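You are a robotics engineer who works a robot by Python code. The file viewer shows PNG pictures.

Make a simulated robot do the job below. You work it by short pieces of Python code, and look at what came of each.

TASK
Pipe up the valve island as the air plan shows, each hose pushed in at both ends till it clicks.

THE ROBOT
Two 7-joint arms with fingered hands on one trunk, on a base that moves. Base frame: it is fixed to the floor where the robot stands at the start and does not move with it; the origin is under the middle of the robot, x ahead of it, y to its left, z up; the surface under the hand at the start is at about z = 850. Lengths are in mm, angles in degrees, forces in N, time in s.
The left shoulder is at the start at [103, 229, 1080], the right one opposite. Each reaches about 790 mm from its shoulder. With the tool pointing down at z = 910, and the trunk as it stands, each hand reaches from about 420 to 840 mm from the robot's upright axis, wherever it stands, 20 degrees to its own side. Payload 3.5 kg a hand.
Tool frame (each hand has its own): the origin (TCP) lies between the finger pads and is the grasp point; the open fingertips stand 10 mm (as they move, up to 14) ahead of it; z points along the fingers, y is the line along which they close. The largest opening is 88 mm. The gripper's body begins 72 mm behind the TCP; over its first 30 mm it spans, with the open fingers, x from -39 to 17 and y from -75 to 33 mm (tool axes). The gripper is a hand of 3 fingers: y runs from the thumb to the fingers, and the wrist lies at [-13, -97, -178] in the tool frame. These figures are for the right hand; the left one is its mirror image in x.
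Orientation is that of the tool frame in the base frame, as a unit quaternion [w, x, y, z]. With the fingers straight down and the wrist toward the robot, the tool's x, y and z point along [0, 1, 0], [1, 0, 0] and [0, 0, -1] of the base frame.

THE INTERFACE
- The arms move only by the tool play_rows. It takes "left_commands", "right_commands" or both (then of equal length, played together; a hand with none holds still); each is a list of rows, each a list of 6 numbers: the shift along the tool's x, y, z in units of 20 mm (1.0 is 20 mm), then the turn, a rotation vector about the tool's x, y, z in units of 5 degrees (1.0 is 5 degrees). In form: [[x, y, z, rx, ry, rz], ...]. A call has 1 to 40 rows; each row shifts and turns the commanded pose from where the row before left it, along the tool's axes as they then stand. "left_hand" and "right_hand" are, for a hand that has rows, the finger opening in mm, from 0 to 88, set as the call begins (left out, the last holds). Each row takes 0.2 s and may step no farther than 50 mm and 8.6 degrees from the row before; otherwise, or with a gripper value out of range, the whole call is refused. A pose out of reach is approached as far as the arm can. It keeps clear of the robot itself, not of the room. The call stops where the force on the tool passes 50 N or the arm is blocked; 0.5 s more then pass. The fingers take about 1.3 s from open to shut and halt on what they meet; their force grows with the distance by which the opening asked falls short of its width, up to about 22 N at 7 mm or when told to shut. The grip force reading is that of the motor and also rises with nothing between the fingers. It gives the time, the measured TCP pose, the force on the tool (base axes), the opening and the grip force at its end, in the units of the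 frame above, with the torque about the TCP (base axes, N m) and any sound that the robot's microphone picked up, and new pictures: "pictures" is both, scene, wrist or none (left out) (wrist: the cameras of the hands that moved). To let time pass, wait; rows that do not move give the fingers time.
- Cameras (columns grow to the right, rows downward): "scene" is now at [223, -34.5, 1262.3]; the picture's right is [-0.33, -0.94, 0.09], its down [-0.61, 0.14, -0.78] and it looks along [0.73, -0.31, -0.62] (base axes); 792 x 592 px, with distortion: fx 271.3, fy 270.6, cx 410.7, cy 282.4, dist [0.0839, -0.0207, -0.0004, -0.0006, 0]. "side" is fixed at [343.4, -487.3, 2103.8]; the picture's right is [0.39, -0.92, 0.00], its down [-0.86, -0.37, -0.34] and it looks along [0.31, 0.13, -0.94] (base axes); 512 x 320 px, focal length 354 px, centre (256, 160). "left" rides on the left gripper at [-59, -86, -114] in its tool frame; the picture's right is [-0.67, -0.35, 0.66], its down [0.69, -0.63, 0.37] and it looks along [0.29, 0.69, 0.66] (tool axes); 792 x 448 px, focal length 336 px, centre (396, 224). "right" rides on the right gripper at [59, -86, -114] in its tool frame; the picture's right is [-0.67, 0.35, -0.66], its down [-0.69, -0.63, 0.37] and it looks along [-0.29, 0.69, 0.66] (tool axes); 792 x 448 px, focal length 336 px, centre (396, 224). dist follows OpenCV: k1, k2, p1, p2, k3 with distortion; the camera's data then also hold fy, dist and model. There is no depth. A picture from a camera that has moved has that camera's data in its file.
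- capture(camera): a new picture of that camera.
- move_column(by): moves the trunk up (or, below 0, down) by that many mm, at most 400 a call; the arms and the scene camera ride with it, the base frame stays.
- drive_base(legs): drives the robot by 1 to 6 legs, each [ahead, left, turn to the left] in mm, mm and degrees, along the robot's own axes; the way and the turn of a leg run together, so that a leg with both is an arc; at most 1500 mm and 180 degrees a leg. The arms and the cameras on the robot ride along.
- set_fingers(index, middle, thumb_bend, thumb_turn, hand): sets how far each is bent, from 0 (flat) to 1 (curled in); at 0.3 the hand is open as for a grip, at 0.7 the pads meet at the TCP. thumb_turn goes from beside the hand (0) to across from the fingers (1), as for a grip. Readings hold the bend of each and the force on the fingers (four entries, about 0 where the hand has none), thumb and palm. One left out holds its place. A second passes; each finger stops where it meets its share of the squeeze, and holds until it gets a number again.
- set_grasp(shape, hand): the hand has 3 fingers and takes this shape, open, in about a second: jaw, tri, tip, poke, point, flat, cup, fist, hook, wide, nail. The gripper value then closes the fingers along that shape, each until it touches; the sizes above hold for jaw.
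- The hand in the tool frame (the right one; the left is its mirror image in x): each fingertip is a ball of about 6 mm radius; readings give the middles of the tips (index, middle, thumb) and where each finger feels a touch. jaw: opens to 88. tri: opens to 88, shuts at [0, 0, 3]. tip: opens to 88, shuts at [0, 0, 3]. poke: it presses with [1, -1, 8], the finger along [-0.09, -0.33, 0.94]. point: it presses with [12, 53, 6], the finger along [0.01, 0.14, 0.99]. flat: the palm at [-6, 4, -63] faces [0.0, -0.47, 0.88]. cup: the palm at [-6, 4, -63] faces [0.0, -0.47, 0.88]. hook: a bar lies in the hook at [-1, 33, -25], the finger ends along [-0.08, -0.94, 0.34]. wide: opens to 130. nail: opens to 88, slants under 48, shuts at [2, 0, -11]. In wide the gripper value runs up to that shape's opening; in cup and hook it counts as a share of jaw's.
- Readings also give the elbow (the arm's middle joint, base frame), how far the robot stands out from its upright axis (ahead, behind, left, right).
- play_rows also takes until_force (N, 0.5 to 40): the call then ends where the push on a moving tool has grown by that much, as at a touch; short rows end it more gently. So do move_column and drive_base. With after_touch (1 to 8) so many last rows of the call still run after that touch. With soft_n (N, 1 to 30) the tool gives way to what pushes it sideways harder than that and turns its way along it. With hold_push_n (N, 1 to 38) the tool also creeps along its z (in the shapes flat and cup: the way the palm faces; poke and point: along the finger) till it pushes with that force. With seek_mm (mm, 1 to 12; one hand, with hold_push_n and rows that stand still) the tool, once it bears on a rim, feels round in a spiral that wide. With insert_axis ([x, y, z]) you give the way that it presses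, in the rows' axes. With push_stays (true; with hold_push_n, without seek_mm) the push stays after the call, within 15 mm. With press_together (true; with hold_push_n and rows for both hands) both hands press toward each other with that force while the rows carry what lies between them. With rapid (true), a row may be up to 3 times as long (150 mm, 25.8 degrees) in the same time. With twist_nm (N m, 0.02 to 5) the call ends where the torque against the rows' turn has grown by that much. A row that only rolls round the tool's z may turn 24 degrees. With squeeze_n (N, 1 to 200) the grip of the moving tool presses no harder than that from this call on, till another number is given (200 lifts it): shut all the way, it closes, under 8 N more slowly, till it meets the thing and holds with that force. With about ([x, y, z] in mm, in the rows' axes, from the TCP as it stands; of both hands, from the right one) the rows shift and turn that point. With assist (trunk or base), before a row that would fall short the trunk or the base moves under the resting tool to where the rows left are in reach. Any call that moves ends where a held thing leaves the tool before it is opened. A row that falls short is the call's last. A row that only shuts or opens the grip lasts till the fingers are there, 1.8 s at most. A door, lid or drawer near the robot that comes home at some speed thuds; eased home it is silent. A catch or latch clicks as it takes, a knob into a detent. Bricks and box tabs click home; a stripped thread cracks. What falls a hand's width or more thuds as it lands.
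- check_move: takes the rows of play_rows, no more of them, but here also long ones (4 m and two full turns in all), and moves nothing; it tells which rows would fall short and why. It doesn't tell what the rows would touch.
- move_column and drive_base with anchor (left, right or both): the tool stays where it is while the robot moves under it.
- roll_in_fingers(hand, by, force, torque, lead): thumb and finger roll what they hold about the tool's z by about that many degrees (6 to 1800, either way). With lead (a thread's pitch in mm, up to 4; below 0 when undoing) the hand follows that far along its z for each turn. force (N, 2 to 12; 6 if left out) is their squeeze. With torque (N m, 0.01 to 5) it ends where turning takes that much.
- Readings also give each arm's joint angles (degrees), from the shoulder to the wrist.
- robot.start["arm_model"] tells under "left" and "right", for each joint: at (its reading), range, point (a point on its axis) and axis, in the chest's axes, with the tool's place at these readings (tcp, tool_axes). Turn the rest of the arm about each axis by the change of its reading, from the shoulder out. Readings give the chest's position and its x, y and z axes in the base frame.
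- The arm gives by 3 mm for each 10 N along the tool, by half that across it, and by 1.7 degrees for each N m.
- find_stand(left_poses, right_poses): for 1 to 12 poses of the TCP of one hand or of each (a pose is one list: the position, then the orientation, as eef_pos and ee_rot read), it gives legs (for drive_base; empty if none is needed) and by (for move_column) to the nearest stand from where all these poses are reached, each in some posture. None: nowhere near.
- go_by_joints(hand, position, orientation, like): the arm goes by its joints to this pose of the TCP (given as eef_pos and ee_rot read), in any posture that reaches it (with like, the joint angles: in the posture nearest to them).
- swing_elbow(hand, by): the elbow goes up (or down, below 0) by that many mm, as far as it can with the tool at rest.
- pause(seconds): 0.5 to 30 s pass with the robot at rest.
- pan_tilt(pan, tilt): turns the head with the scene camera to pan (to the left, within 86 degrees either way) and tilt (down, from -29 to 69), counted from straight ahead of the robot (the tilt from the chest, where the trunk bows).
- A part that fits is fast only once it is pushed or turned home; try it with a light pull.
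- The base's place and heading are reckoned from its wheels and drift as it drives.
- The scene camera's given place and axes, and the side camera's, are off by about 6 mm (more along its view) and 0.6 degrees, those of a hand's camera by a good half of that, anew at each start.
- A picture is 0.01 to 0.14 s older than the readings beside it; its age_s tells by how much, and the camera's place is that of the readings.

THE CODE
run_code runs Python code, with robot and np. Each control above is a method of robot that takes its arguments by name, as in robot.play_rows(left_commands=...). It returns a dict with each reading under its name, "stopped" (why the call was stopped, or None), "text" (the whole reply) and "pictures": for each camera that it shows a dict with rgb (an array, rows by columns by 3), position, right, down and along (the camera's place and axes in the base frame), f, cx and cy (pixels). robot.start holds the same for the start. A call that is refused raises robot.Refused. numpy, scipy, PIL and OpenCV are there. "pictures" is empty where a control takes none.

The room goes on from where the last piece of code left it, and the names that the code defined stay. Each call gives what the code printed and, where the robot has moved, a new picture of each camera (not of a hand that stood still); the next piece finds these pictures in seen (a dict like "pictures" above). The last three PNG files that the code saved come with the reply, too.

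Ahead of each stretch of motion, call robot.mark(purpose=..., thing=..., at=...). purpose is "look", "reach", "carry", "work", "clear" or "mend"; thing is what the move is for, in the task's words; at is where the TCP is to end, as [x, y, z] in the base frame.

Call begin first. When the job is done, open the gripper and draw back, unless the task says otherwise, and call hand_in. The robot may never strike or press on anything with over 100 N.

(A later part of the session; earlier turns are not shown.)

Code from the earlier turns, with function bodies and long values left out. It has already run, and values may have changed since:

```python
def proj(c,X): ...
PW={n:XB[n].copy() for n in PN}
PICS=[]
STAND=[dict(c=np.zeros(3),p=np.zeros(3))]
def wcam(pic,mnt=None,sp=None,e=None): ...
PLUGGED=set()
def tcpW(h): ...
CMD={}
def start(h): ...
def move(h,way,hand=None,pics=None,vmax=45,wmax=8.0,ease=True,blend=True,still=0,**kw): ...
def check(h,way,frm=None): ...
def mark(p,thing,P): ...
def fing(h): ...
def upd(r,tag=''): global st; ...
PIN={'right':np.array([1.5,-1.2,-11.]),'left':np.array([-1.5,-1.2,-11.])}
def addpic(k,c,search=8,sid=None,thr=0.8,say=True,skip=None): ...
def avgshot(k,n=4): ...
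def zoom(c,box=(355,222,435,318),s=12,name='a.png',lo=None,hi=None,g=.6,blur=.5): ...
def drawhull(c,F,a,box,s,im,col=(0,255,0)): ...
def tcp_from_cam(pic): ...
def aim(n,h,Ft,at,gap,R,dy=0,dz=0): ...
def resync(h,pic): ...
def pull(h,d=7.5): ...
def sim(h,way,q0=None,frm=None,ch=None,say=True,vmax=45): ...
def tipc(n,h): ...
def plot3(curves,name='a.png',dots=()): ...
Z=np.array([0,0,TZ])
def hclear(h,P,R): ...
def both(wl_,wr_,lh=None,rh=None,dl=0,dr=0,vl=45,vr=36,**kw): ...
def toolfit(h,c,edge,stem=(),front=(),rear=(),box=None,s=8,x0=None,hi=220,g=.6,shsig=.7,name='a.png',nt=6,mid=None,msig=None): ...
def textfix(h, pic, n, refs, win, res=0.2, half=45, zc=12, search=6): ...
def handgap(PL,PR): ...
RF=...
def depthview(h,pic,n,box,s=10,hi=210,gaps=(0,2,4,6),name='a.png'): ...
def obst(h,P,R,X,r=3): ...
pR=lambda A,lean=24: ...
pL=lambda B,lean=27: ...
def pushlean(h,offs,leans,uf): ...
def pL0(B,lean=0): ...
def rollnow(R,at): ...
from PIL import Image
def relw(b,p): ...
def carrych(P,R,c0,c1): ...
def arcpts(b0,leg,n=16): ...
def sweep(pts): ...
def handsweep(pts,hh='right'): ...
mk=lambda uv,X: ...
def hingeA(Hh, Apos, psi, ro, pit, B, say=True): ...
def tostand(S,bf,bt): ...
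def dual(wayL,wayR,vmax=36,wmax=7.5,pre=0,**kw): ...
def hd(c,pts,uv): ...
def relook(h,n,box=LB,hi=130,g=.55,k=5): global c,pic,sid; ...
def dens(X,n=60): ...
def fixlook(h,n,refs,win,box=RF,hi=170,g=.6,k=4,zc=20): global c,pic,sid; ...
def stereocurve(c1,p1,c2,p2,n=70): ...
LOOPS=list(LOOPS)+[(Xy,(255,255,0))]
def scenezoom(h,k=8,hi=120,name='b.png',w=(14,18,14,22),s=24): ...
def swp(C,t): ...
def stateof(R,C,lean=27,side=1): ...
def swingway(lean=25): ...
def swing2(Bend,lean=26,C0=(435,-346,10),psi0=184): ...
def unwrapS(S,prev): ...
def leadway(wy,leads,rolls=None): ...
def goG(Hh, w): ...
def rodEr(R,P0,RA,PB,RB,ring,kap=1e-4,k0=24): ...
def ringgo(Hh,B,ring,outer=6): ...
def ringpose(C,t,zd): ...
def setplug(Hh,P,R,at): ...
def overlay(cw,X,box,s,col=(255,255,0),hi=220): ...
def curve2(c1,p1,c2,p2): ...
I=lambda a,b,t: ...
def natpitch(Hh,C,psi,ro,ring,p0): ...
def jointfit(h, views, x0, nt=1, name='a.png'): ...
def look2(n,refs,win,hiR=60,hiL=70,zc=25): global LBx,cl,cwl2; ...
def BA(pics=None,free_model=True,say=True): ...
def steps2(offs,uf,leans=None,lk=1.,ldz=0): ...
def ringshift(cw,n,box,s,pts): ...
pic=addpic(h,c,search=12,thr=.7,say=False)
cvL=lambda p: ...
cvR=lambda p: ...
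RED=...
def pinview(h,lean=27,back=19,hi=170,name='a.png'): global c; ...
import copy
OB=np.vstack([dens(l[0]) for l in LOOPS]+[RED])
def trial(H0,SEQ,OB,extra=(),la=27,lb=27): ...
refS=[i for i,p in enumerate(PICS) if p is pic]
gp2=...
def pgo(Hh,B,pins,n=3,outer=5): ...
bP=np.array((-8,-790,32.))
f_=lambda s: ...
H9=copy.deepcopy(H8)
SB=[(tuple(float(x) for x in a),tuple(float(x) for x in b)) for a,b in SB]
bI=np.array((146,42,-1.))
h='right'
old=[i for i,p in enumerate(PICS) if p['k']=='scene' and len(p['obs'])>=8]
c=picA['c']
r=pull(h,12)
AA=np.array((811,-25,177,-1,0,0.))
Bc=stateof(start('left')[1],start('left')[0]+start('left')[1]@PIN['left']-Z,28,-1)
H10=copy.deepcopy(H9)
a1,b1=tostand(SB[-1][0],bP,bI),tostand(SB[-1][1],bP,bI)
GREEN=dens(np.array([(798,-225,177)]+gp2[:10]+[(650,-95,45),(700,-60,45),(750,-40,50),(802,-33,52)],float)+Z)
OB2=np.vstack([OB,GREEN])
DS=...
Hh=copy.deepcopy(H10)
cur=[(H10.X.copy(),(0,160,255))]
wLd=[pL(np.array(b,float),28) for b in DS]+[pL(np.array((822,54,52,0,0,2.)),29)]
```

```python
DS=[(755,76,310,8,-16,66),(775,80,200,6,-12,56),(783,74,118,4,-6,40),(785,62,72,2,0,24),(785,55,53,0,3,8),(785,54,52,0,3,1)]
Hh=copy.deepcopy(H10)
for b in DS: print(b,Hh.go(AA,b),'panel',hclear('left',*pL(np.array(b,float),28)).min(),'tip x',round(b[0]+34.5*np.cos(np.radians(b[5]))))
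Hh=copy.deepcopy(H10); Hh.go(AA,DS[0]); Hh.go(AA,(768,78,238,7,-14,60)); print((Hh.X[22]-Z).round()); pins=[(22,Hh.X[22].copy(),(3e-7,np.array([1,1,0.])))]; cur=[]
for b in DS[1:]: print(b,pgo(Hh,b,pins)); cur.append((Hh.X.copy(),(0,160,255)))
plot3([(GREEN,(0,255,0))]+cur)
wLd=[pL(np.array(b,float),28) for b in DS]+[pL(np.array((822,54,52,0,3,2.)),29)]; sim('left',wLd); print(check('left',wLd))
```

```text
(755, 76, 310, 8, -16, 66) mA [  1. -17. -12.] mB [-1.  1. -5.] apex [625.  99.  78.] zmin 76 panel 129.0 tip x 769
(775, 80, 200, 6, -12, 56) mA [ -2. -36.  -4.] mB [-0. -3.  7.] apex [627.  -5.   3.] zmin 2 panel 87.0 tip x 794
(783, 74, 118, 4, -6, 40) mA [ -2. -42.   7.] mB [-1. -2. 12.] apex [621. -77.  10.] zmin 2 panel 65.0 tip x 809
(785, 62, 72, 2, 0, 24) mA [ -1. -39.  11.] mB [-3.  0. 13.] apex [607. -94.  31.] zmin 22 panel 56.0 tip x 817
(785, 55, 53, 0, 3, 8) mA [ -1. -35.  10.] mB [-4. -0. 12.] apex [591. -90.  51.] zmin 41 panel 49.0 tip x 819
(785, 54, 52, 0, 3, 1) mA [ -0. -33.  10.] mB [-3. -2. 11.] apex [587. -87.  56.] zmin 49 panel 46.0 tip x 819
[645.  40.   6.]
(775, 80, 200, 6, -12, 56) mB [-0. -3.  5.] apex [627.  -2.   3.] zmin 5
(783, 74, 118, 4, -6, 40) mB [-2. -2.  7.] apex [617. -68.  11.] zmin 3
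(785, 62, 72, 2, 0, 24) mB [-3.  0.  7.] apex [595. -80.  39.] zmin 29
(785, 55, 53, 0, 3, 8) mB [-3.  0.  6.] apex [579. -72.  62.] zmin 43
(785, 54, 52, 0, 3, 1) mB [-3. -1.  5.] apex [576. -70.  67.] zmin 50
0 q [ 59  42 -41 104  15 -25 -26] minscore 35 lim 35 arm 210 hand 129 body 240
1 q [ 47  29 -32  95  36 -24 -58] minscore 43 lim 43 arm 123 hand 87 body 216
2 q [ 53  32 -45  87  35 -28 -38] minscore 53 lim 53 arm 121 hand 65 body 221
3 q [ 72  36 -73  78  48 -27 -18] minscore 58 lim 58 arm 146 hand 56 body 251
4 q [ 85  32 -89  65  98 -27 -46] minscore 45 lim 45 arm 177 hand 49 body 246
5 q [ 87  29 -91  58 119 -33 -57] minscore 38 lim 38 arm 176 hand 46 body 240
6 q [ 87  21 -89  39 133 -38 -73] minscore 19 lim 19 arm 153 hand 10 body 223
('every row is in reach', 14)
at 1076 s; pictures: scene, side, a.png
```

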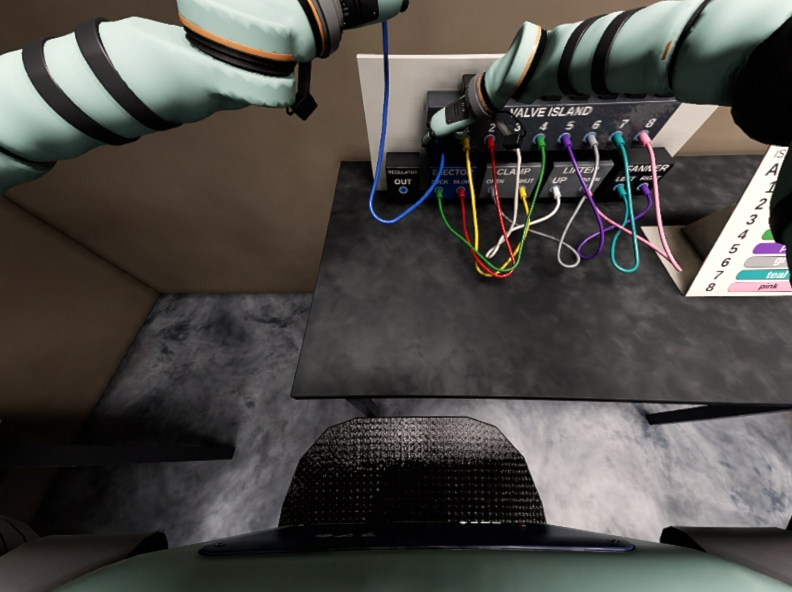

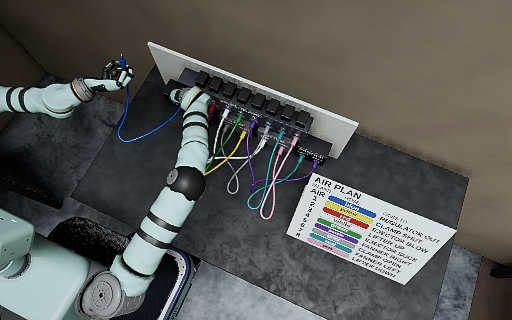

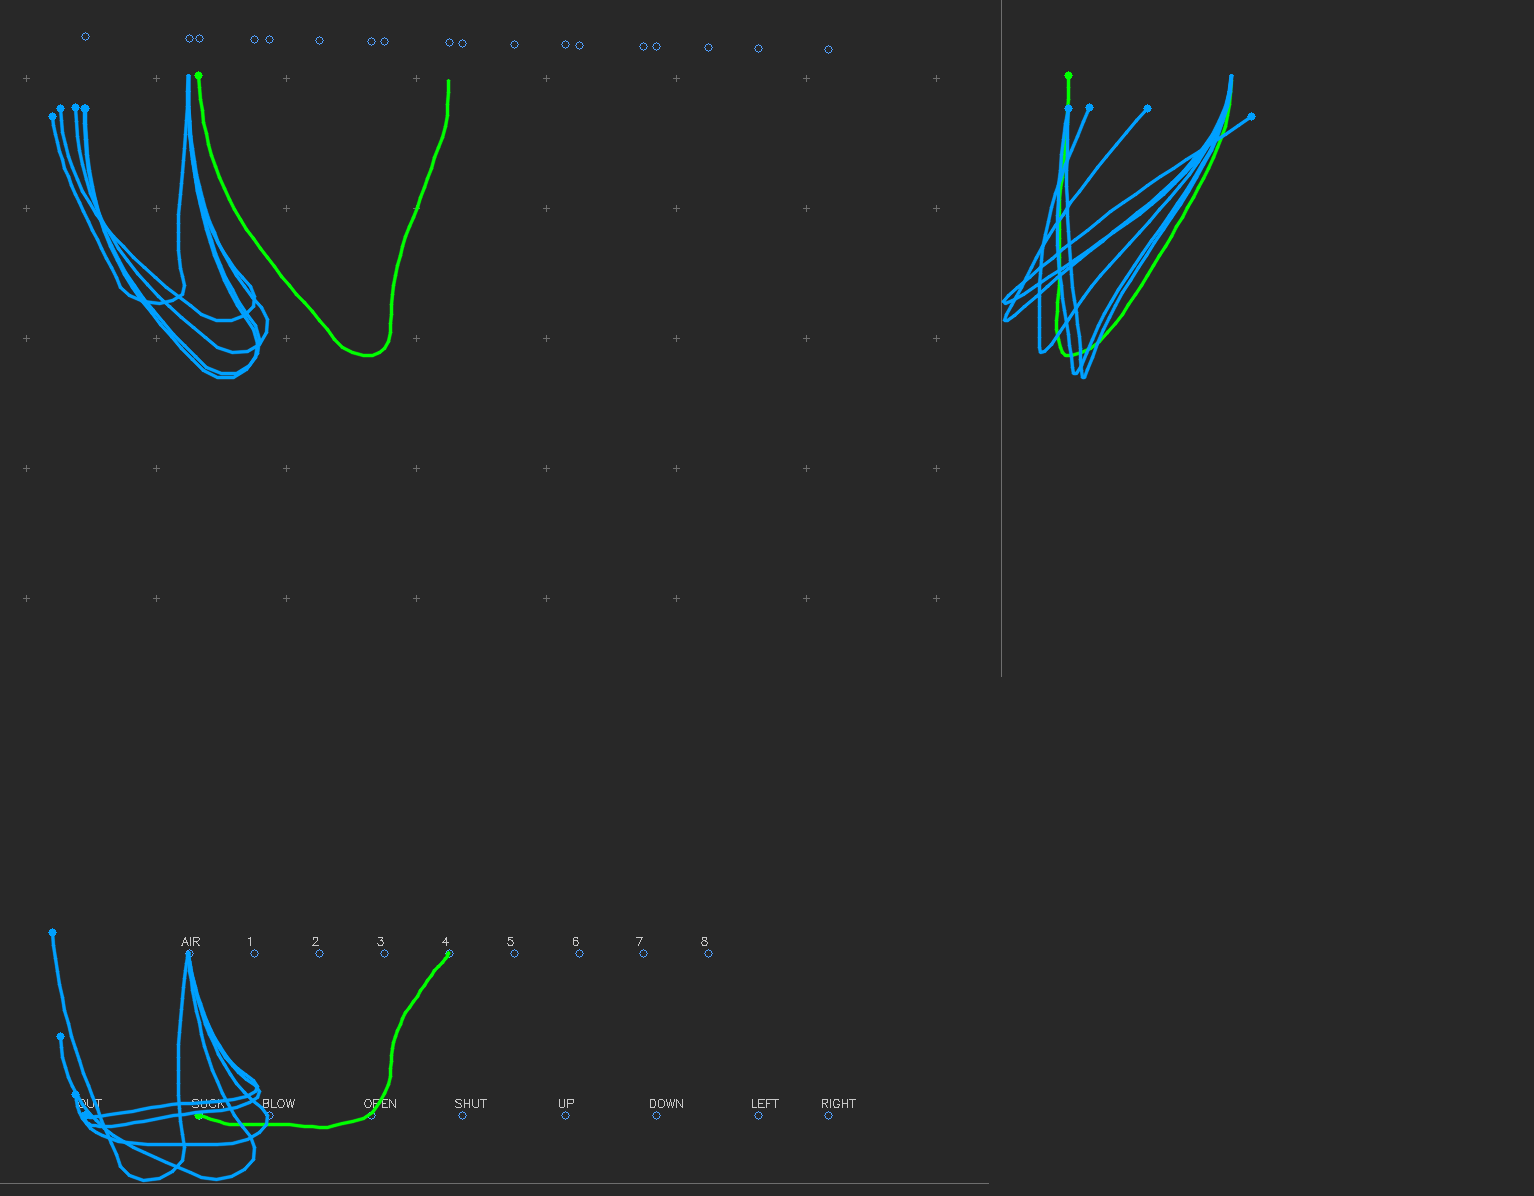

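```python
P,R=start('right'); wRr=[None,pR(np.array((740,-60,262,3,0,0.)),28),pR(np.array((600,-190,250,12,0,0.)),27)]
mark('clear','blue hose plug in AIR',wRr[-1][0])
r=upd(robot.play_rows(right_commands=[[0]*6]*2,right_hand=24),'open')
P,R=start('right'); wRr[0]=(P-26*R[:,2],R); sim('right',wRr); print([handgap(wLd[i],wRr[j]) for i,j in ((0,0),(0,1),(1,1),(1,2))])
r=move('right',wRr[:1],vmax=16)
mark('carry','blue hose plug to OUT',wLd[2][0])
r=both(wLd[:3],wRr[1:],dl=2,vl=28,vr=40); fing('left')
h='left'; lean=27; at=np.array([np.cos(np.radians(lean)),0,np.sin(np.radians(lean))]); Ft=PIN[h]+19*at
cs=avgshot('scene',8); pS_=addpic('scene',cs,search=12)
for n_,win in (('8',(-12,12,14,36)),('AIR',(-18,18,14,36))): textfix('scene',pS_,n_,[i for i in old if n_ in PICS[i]['obs']][-4:-1],win,zc=20,search=6)
fixlook(h,'OUT',None,None,hi=150,k=6); refO=[i for i,p in enumerate(PICS) if p is pic]
```

```text
0 q [ 109   40 -113   61  -30   40   75] minscore 34 lim 34 arm 150 hand 30 body 235
1 q [107  57 -94  81 -61  48  97] minscore 40 lim 40 arm 174 hand 50 body 249
2 q [ 61  83 -40 111 -81  72  87] minscore 33 lim 33 arm 234 hand 122 body 282
[np.float64(66.0), np.float64(58.0), np.float64(92.0), np.float64(243.0)]
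right t=1078.6 P=[ 800.3  -24.6 1043.4] F=[-0.5 -0.4 -0.3] M=[-0.02 -0.01  0.02] w=24.8 g=0.1 q=[ 114   40 -120   64  -20   37   71] el=[ 479. -251. 1294.] err=[-3.5  0.3  1.5] 0.1deg
   left_touch : [[-2.7, 5.4, -11.1], None, [-1.6, -9.0, -11.4]]
   right joints allow a turn about the tool's z of : [170.0, -40.0]
left t=1082.6 P=[793.3  72.9 965.2] F=[ 0.2  0.1 -0.3] M=[0.01 0.   0.01] w=7.5 g=9.8 q=[ 67  42 -69  88   8 -23   8] el=[ 462.  403. 1089.] err=[-0.5  0.3 -1.2] 0.4deg
right t=1082.6 P=[ 603.5 -188.9 1092.1] F=[ 0.1 -0.3  0.3] M=[-0.02 -0.04  0.04] w=24.8 g=0.1 q=[ 129   89 -125  113  -42   47   69] el=[ 311. -439. 1334.] err=[-2.5 -1.4  0.2] 0.2deg
  tips [[-3.1, 7.6, -9.8], [6.4, -2.3, -50.1], [-3.4, -11.9, -11.5]] ff [9.0, 0.1, 0.0, 0.0, 8.8, 0.1] touch [[-3.5, 5.6, -9.9], None, [-3.0, -8.2, -11.3]]
scene no ports
[[6.0, -3.4, 0.63], [6.0, -3.4, 0.65], [6.0, -3.4, 0.65]]
[[0.4, -0.2, 0.98], [0.2, -0.2, 0.91], [0.2, -0.2, 0.9]]
{'OUT': [-0.0, 0.0]}
cam [794.8  73.8 965.1] read [793.2  72.9 965.2] used [794.2  73.3 965.4]
  tip (est) rel port [-23.   22.   87.8] heading 5.2 pitch 40.8
at 1083 s; pictures: scene, right, left, side, a.png
```

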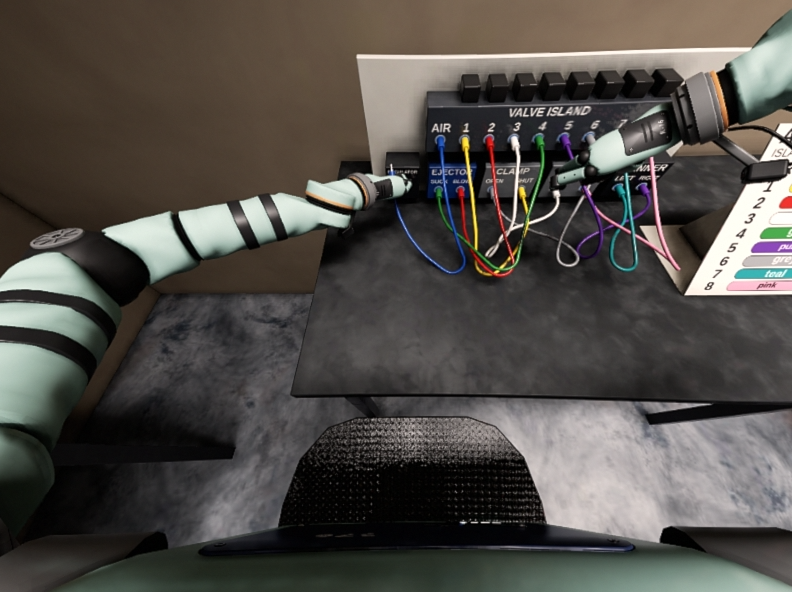

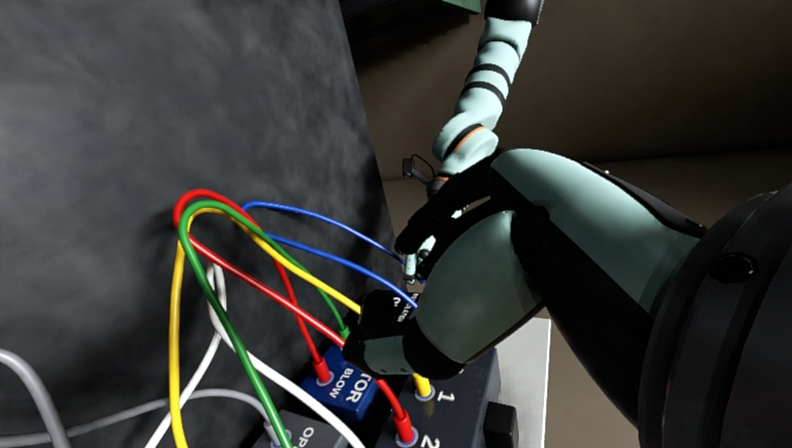

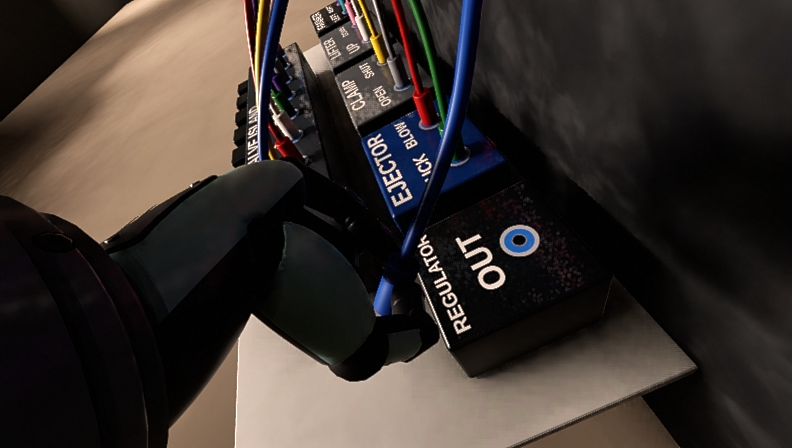

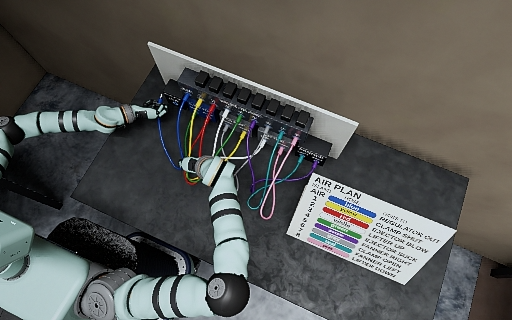

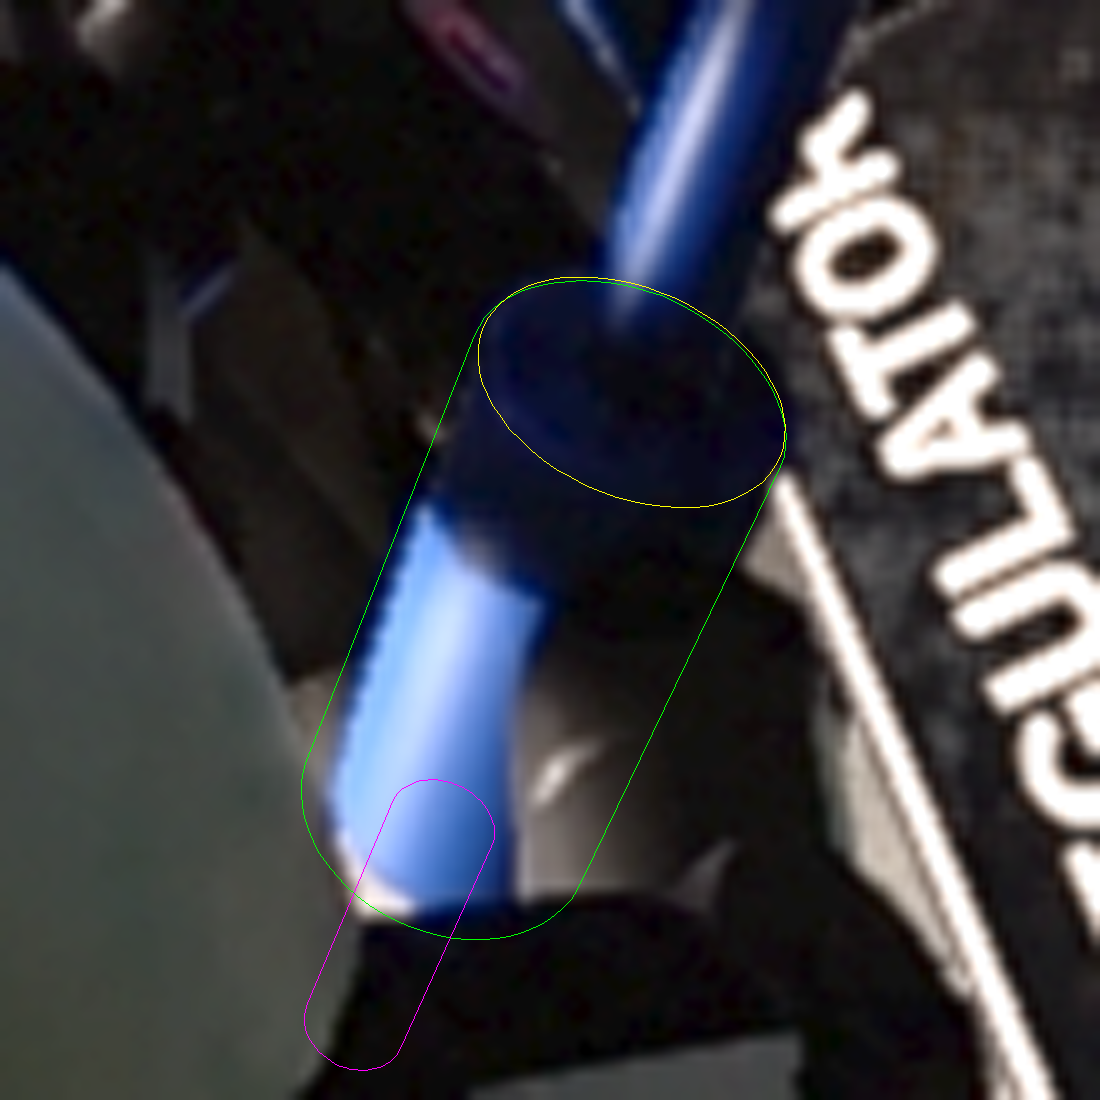

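```python
pS_['obs'].pop('8',None)
print(textfix('left',pic,'SUCK',refS,(-22,40,38,58),zc=30))
BA([p for p in PICS if p['s']==len(STAND)-1],free_model=False); resync(h,pic); print(tcp_from_cam(pic)[0].round(1),tcpW(h)[0].round(1),start(h)[0].round(1),{k_:(v-proj(wcam(pic),PW[k_])[0]).round(1).tolist() for k_,v in pic['obs'].items()})
Ft,at=toolfit(h,c,[(412,520),(385,595),(358,680),(335,760),(772,490),(745,555)],front=[(335,835),(365,880),(410,908)],rear=[(490,340),(520,295),(590,278),(780,430)],box=RF,s=10,x0=(Ft,at),nt=1,hi=100); tipc('OUT',h)
RO_=pL(np.array((0,0,0,-2,0,0.)),29.5)[1]; tgt=aim('OUT',h,Ft,at,14,RO_); way=[pL(np.array((783,62,73,1,-2,22.)),28),tgt]
sim(h,way+[aim('OUT',h,Ft,at,-24,RO_)]); print(check(h,way+[aim('OUT',h,Ft,at,-24,RO_)]))
```

```text
[[-1.0, -0.6, 0.96]]
[-1.   -0.6   0.96]
rms 0.39 panel [ 827.05   -1.04 1027.82  902.8 ] +- [0. 0. 0. 0.] pitch -49.97 stand [14.49  5.87 -2.3 ] +- [0.42 1.17 0.1 ]
[794.   74.7 965.4] [793.4  73.2 965.2] [793.9  74.1 965.4] {'OUT': [-0.3, 0.0], 'SUCK': [0.3, 0.0]}
front [15.  -0.4 -0.3] axis [0.86 0.02 0.5 ] +- [0.7 1.1] lean 30.3 yaw 1.5 shift/bias [0.2 0.2 0. ] tip [28.4 -0.   7.5] +- [0.6 0.6 0.6]
  res [ 0.3  0.6  0.1 -0.9 -0.1  0.2  0.5  0.4 -0.7 -1.7  0.3  0.5 -1.2  0.3  0.3 -0.3 -0.7  0.4  0.1 -0.   0.1] pinch behind front 21.0 mid [ -3.2  -1.3 -10.6] 1
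  tip (est) rel port [-21.   21.5  86. ] heading 3.2 pitch 37.6
0 q [ 83  38 -90  76  43 -14  -4] minscore 56 lim 56 arm 160 hand 57 body 259
1 q [ 85  30 -89  57 127 -33 -67] minscore 37 lim 37 arm 180 hand 47 body 242
2 q [ 85  19 -86  32 143 -44 -82] minscore 12 lim 12 arm 153 hand 9 body 219
('every row is in reach', 6)
at 1083 s; pictures: scene, side, a.png
```

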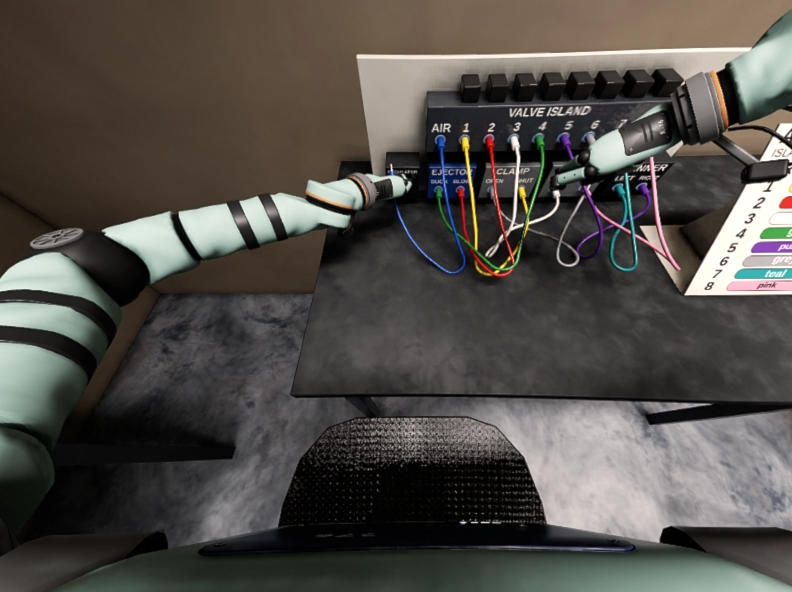

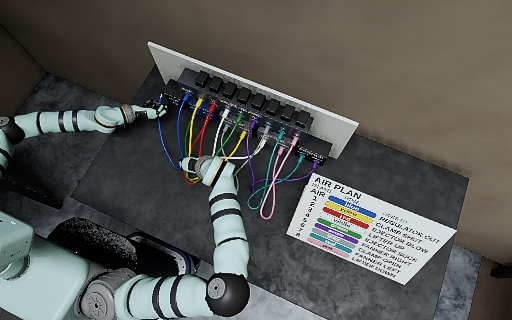

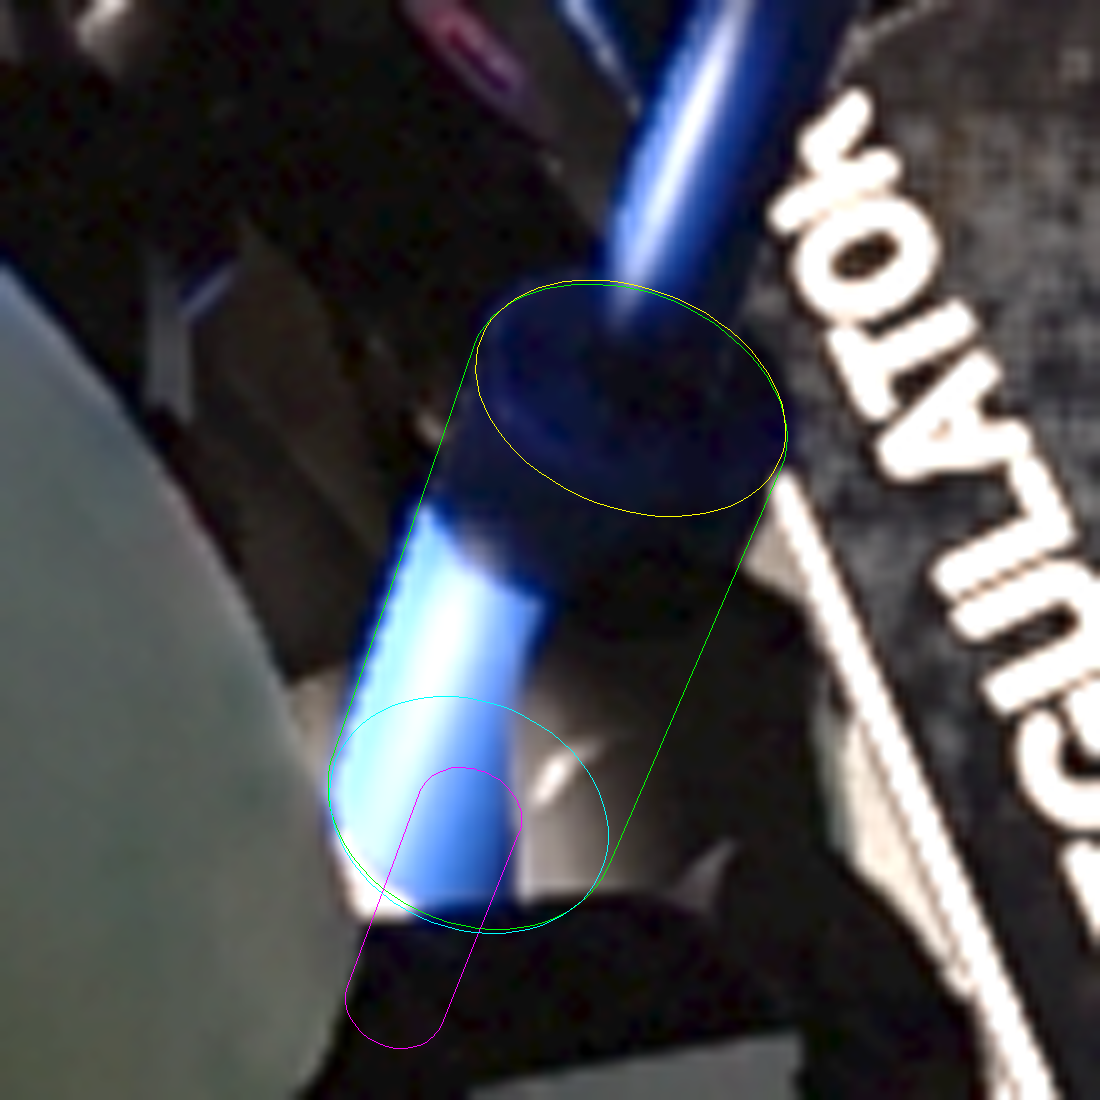

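```python
RO_=pL(np.array((0,0,0,-1,0,0.)),31)[1]; tgt=aim('OUT',h,Ft,at,16,RO_); way=[pL(np.array((782,62,73,1,-2,22.)),29),tgt]
mark('carry','blue hose plug to OUT',tgt[0]); r=move(h,way,vmax=18); fing(h)
fixlook(h,'OUT',refO,(-34,10,14,56),hi=100,k=6,zc=25); cw_,bx=scenezoom(h,hi=80,k=10)
```

```text
left t=1084.5 P=[787.3  52.9 895.4] F=[-0.5  0.2 -0.9] M=[-0.02  0.   -0.02] w=7.2 g=9.9 q=[ 108   21 -140   61   44   22   29] el=[ 506.  255. 1236.] err=[-0.6 -2.   0.8] 0.4deg
   left_touch : [[-3.6, 4.6, -10.5], None, [-2.7, -7.5, -10.9]]
   left joints allow a turn about the tool's z of : [40.0, -10.0]
  tips [[-3.1, 7.6, -9.8], [6.4, -2.3, -50.1], [-3.4, -11.9, -11.5]] ff [9.7, 0.0, 0.1, 0.1, 9.8, 0.1] touch [[-3.6, 4.6, -10.5], None, [-2.7, -7.5, -10.9]]
[[2.0, -0.6, 0.98]]
{'OUT': [0.0, -0.0]}
cam [787.4  54.4 894.9] read [787.1  53.3 895.4] used [787.5  54.3 894.9]
  tip (est) rel port [-16.4  -0.7   0.3] heading -1.4 pitch 0.6
at 1086 s; pictures: scene, left, side, a.png, b.png
```

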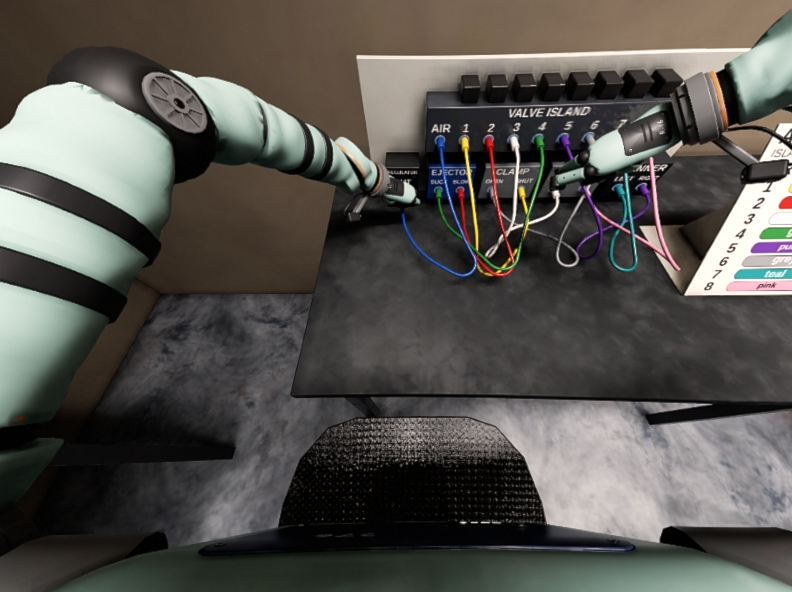

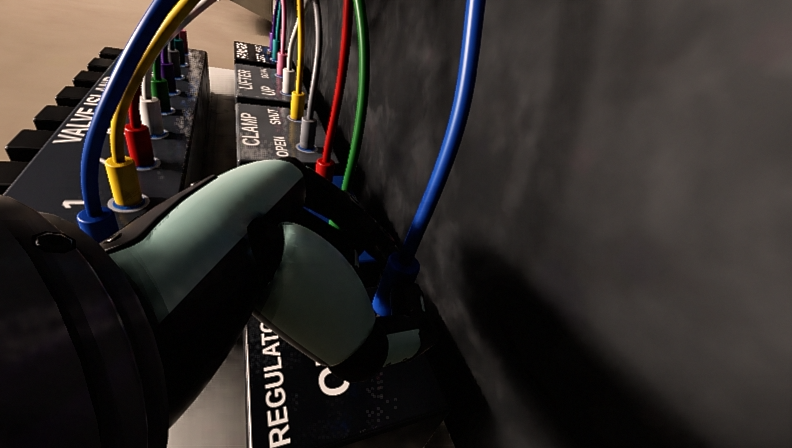

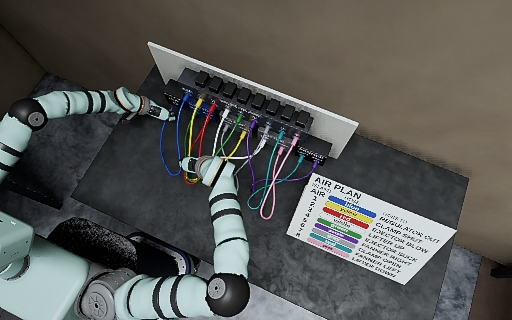

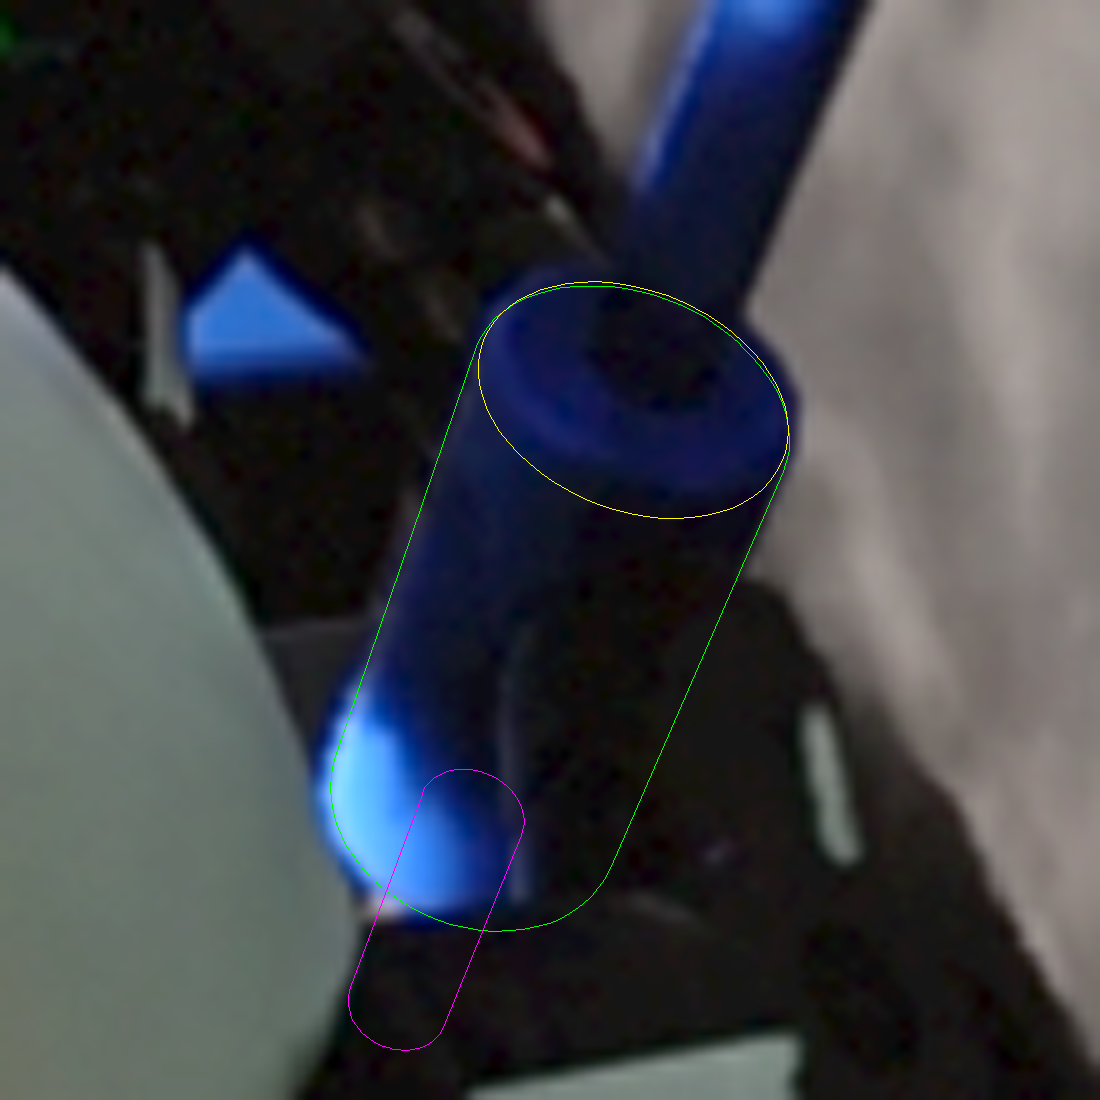

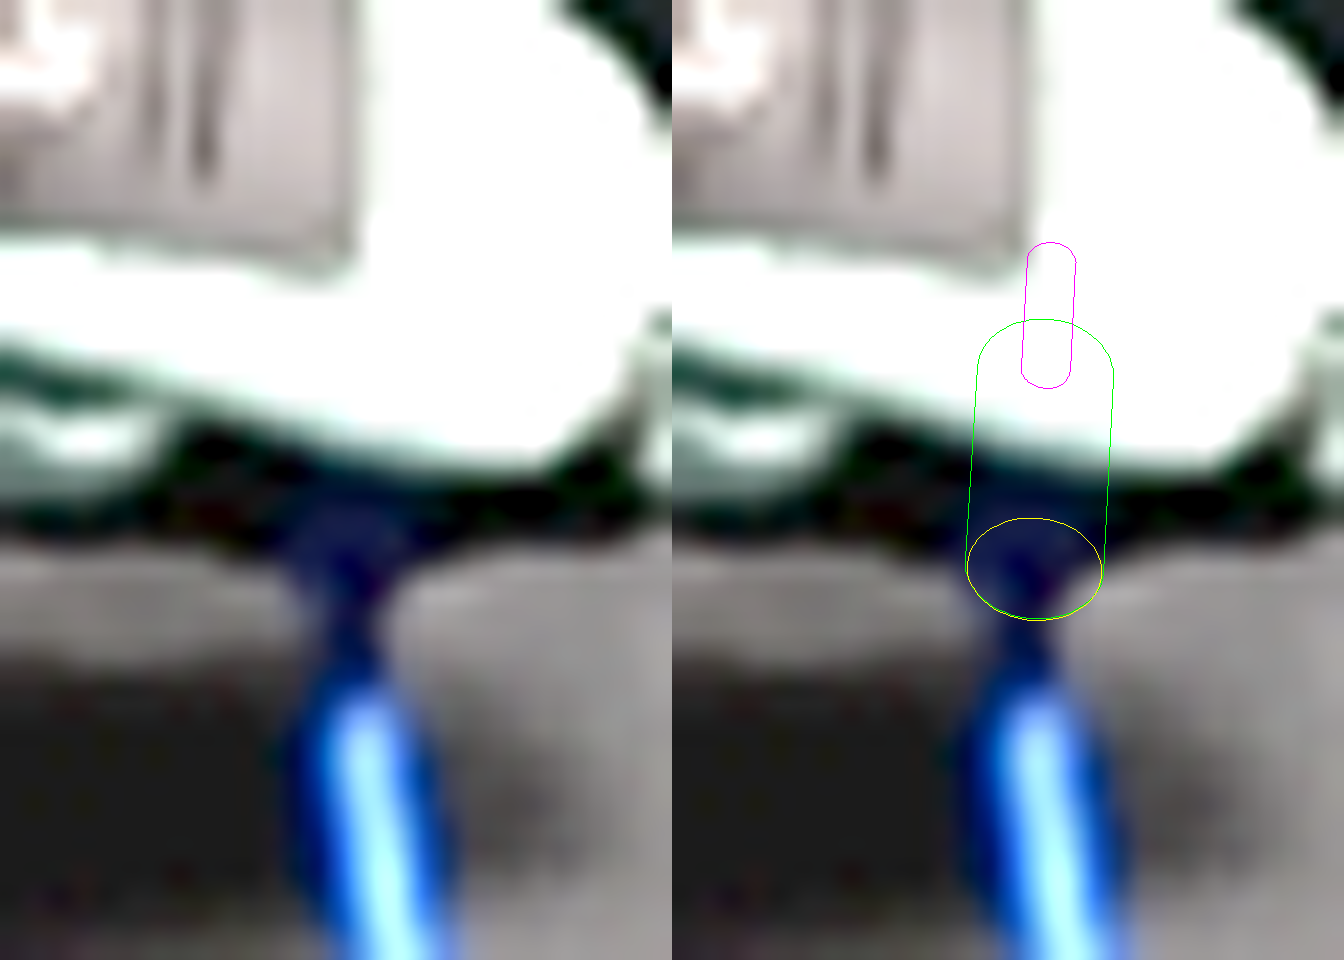

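```python
def scenecal(hi=80,k=10):
    cs=avgshot('scene',k); p_=addpic('scene',cs,say=False)
    for n_,win,zc_ in (('AIR',(-18,18,14,36),20),('2',(-12,12,14,36),20),('4',(-12,12,14,36),20),('SUCK',(-22,40,38,58),30)):
        d=textfix('scene',p_,n_,[i for i in old if n_ in PICS[i]['obs']][-4:-1],win,zc=zc_,search=5)
        if not np.isfinite(d).all(): p_['obs'].pop(n_,None)
    BA([p for p in PICS if p['s']==len(STAND)-1],free_model=False); cw_=wcam(p_); resync(h,pic)
    P,R=start(h); Fw=P+R@Ft; aw=R@at; u=proj(cw_,Fw-14*aw)[0]; bx=(int(u[0]-14),int(u[1]-18),int(u[0]+14),int(u[1]+22)); c2=dict(cw_); c2['cx']+=.5; c2['cy']+=.5
    im=zoom(cs,bx,24,None,lo=0,hi=hi,g=.6,blur=.1); Image.fromarray(np.hstack([im,drawhull(c2,Fw,aw,bx,24,im.copy())])).save('b.png'); return cw_,bx
Ft,at=toolfit(h,c,[(465,385),(420,510),(385,610),(355,690),(328,755),(790,465),(770,525),(748,575)],front=[(322,800),(340,850),(385,895)],rear=[(485,325),(515,285),(560,270),(745,320),(785,365),(800,415),(495,390),(545,450),(620,487),(700,498)],box=RF,s=10,x0=(Ft,at),nt=1,hi=70)
cw_,bx=scenecal(); print(tcp_from_cam(pic)[0].round(1),tcpW(h)[0].round(1)); tipc('OUT',h)
Rn=start(h)[1]; print(check(h,[aim('OUT',h,Ft,at,-25,Rn)])); sim(h,[aim('OUT',h,Ft,at,0,Rn),aim('OUT',h,Ft,at,-25,Rn)])
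```

```text
front [13.9 -1.8 -2.1] axis [0.88 0.   0.48] +- [0.4 0.6] lean 28.8 yaw 0.0 shift/bias [ 0.2 -0.1  0.1] tip [27.5 -1.7  5.4] +- [0.5 0.5 0.5]
  res [-0.5 -0.4 -0.6 -0.3  0.6 -0.6  1.   1.   1.1  0.5 -0.5  1.2  1.   0.1  0.2  0.3  0.1  0.5  0.5 -0.  -0.1  0.3 -0.2 -0.6  0.5  0.8 -0.   0.   0.3] pinch behind front 19.1 mid [ -3.2  -1.5 -10.7] 1
[[-0.2, -0.4, 0.97], [-0.4, -0.6, 0.9], [-0.4, -0.6, 0.9]]
[[-0.2, -0.4, 0.98], [-0.4, -0.6, 0.95], [-0.4, -0.6, 0.94]]
[[0.0, -0.2, 0.99], [0.0, -0.2, 1.0], [0.0, -0.4, 0.99]]
[[0.0, -0.6, 0.9], [0.0, -0.8, 0.89], [0.0, -0.6, 0.89]]
rms 0.39 panel [ 827.05   -1.04 1027.82  902.8 ] +- [0. 0. 0. 0.] pitch -49.97 stand [14.67  6.05 -2.3 ] +- [0.39 1.09 0.09]
[787.7  54.3 894.8] [787.5  53.1 895.4]
  tip (est) rel port [-18.1   0.7   1.7] heading -0.2 pitch 2.1
('every row is in reach', 1)
0 q [ 104   18 -140   50   32   28   40] minscore 7 lim 7 arm 171 hand 32 body 206
1 q [  98   13 -140   32   18   37   49] minscore 7 lim 7 arm 153 hand 7 body 206
at 1086 s; pictures: scene, side, a.png, b.png
```

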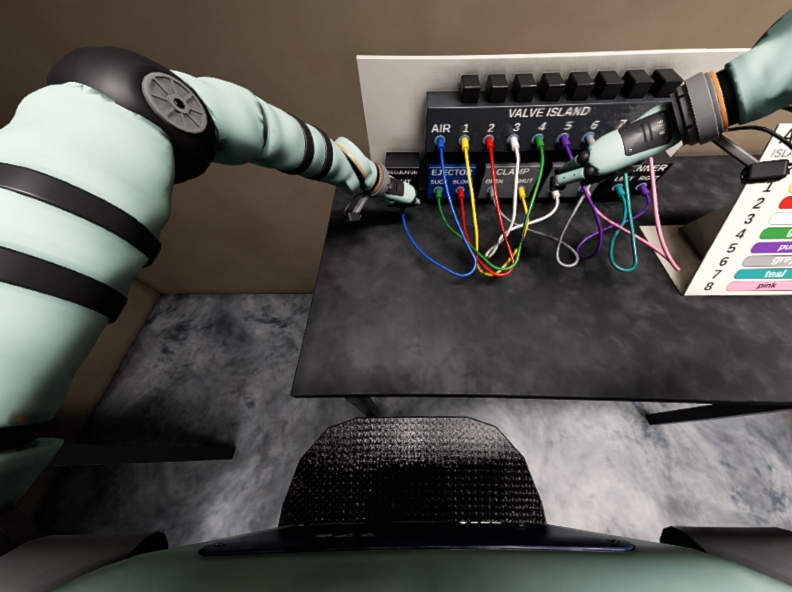

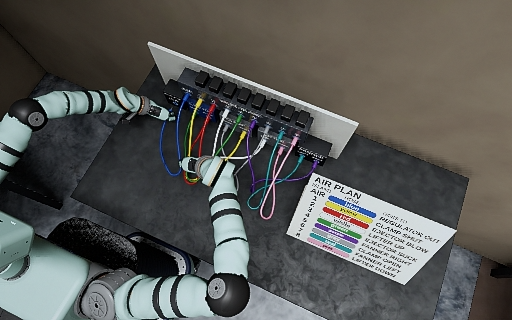

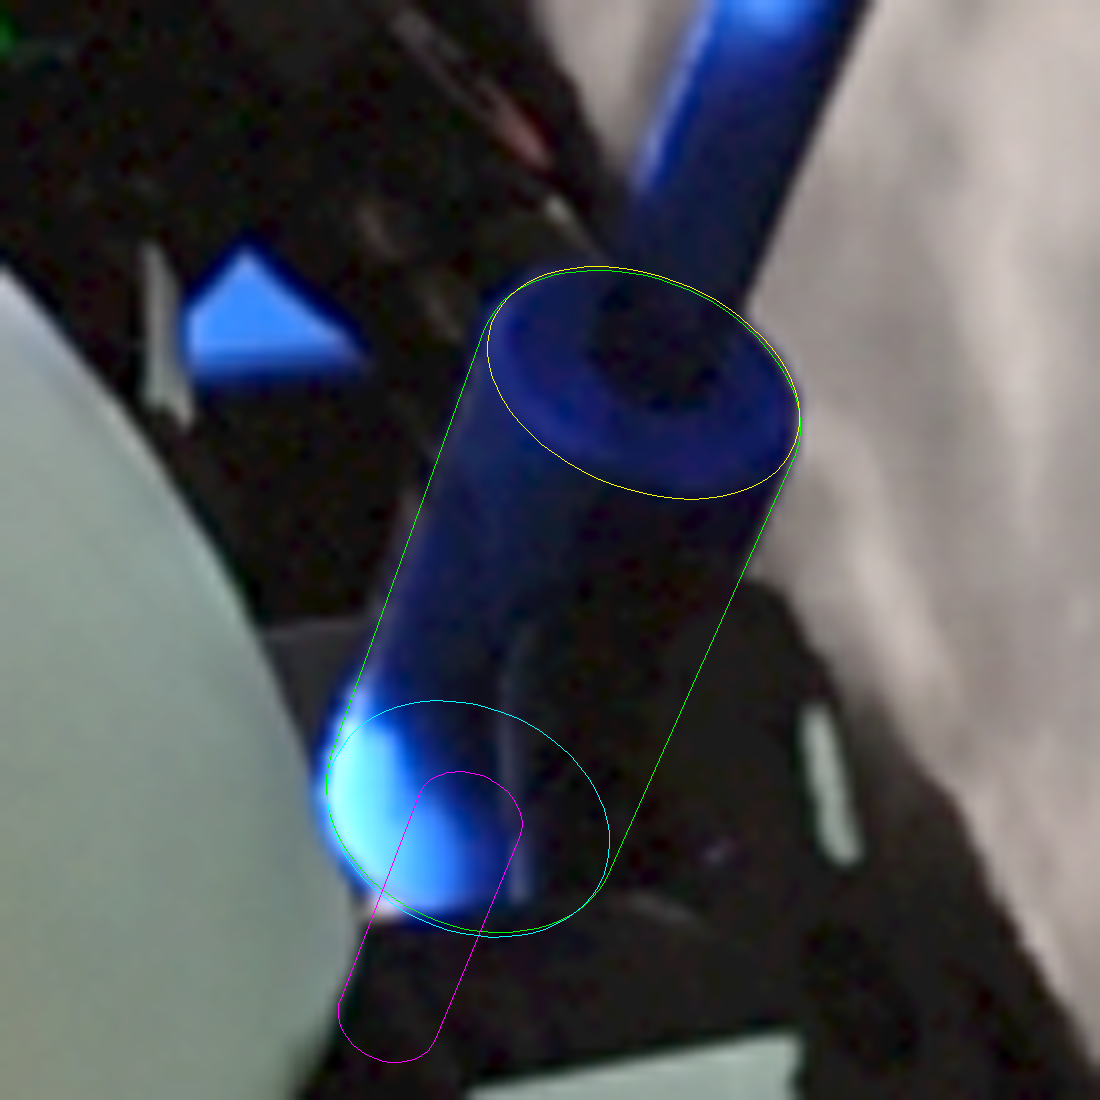

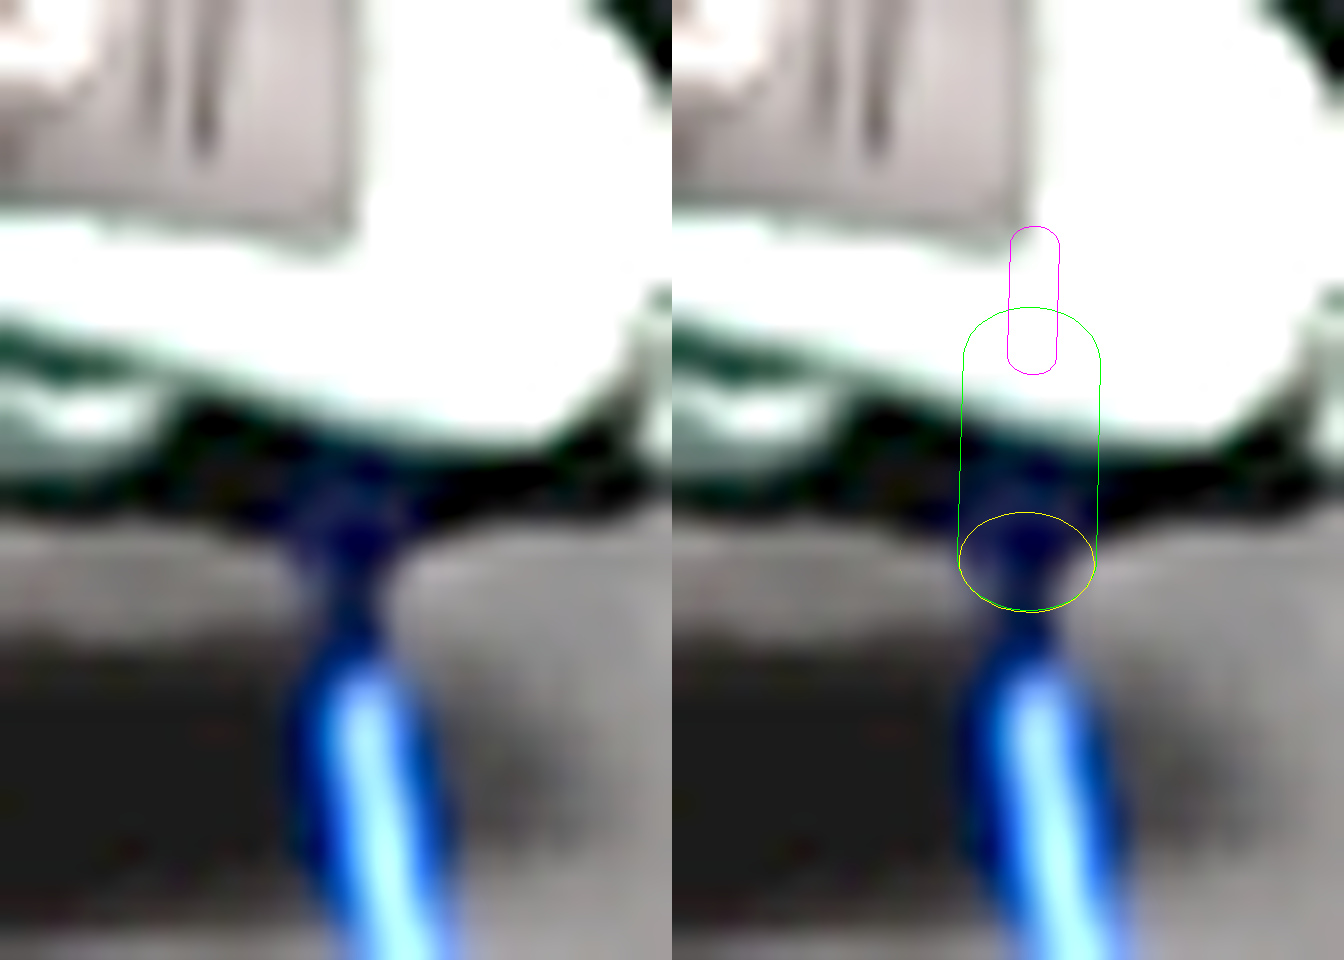

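```python
tgt=aim('OUT',h,Ft,at,5.5,start(h)[1],dy=-.1,dz=0); r=move(h,[tgt],vmax=9)
fixlook(h,'OUT',refO,(-34,10,14,56),hi=70,k=6,zc=25)
```

```text
left t=1086.5 P=[799.7  53.6 892.4] F=[ 0.3 -0.7 -0.5] M=[-0.06  0.    0.  ] w=7.2 g=9.3 q=[ 106   19 -141   56   39   25   34] el=[ 506.  247. 1222.] err=[-0.5  0.6 -0.9] 0.2deg
   left_touch : [[-2.9, 5.4, -10.0], None, [-2.4, -8.0, -12.4]]
   left joints allow a turn about the tool's z of : [30.0, -20.0]
[[1.0, 0.0, 0.99]]
{'OUT': [-0.0, -0.0]}
cam [800.6  53.4 893.3] read [799.2  54.  892.4] used [800.2  53.4 893.1]
  tip (est) rel port [-5.5  0.3 -0.1] heading -0.3 pitch 2.1
at 1087 s; pictures: scene, left, side, a.png
```

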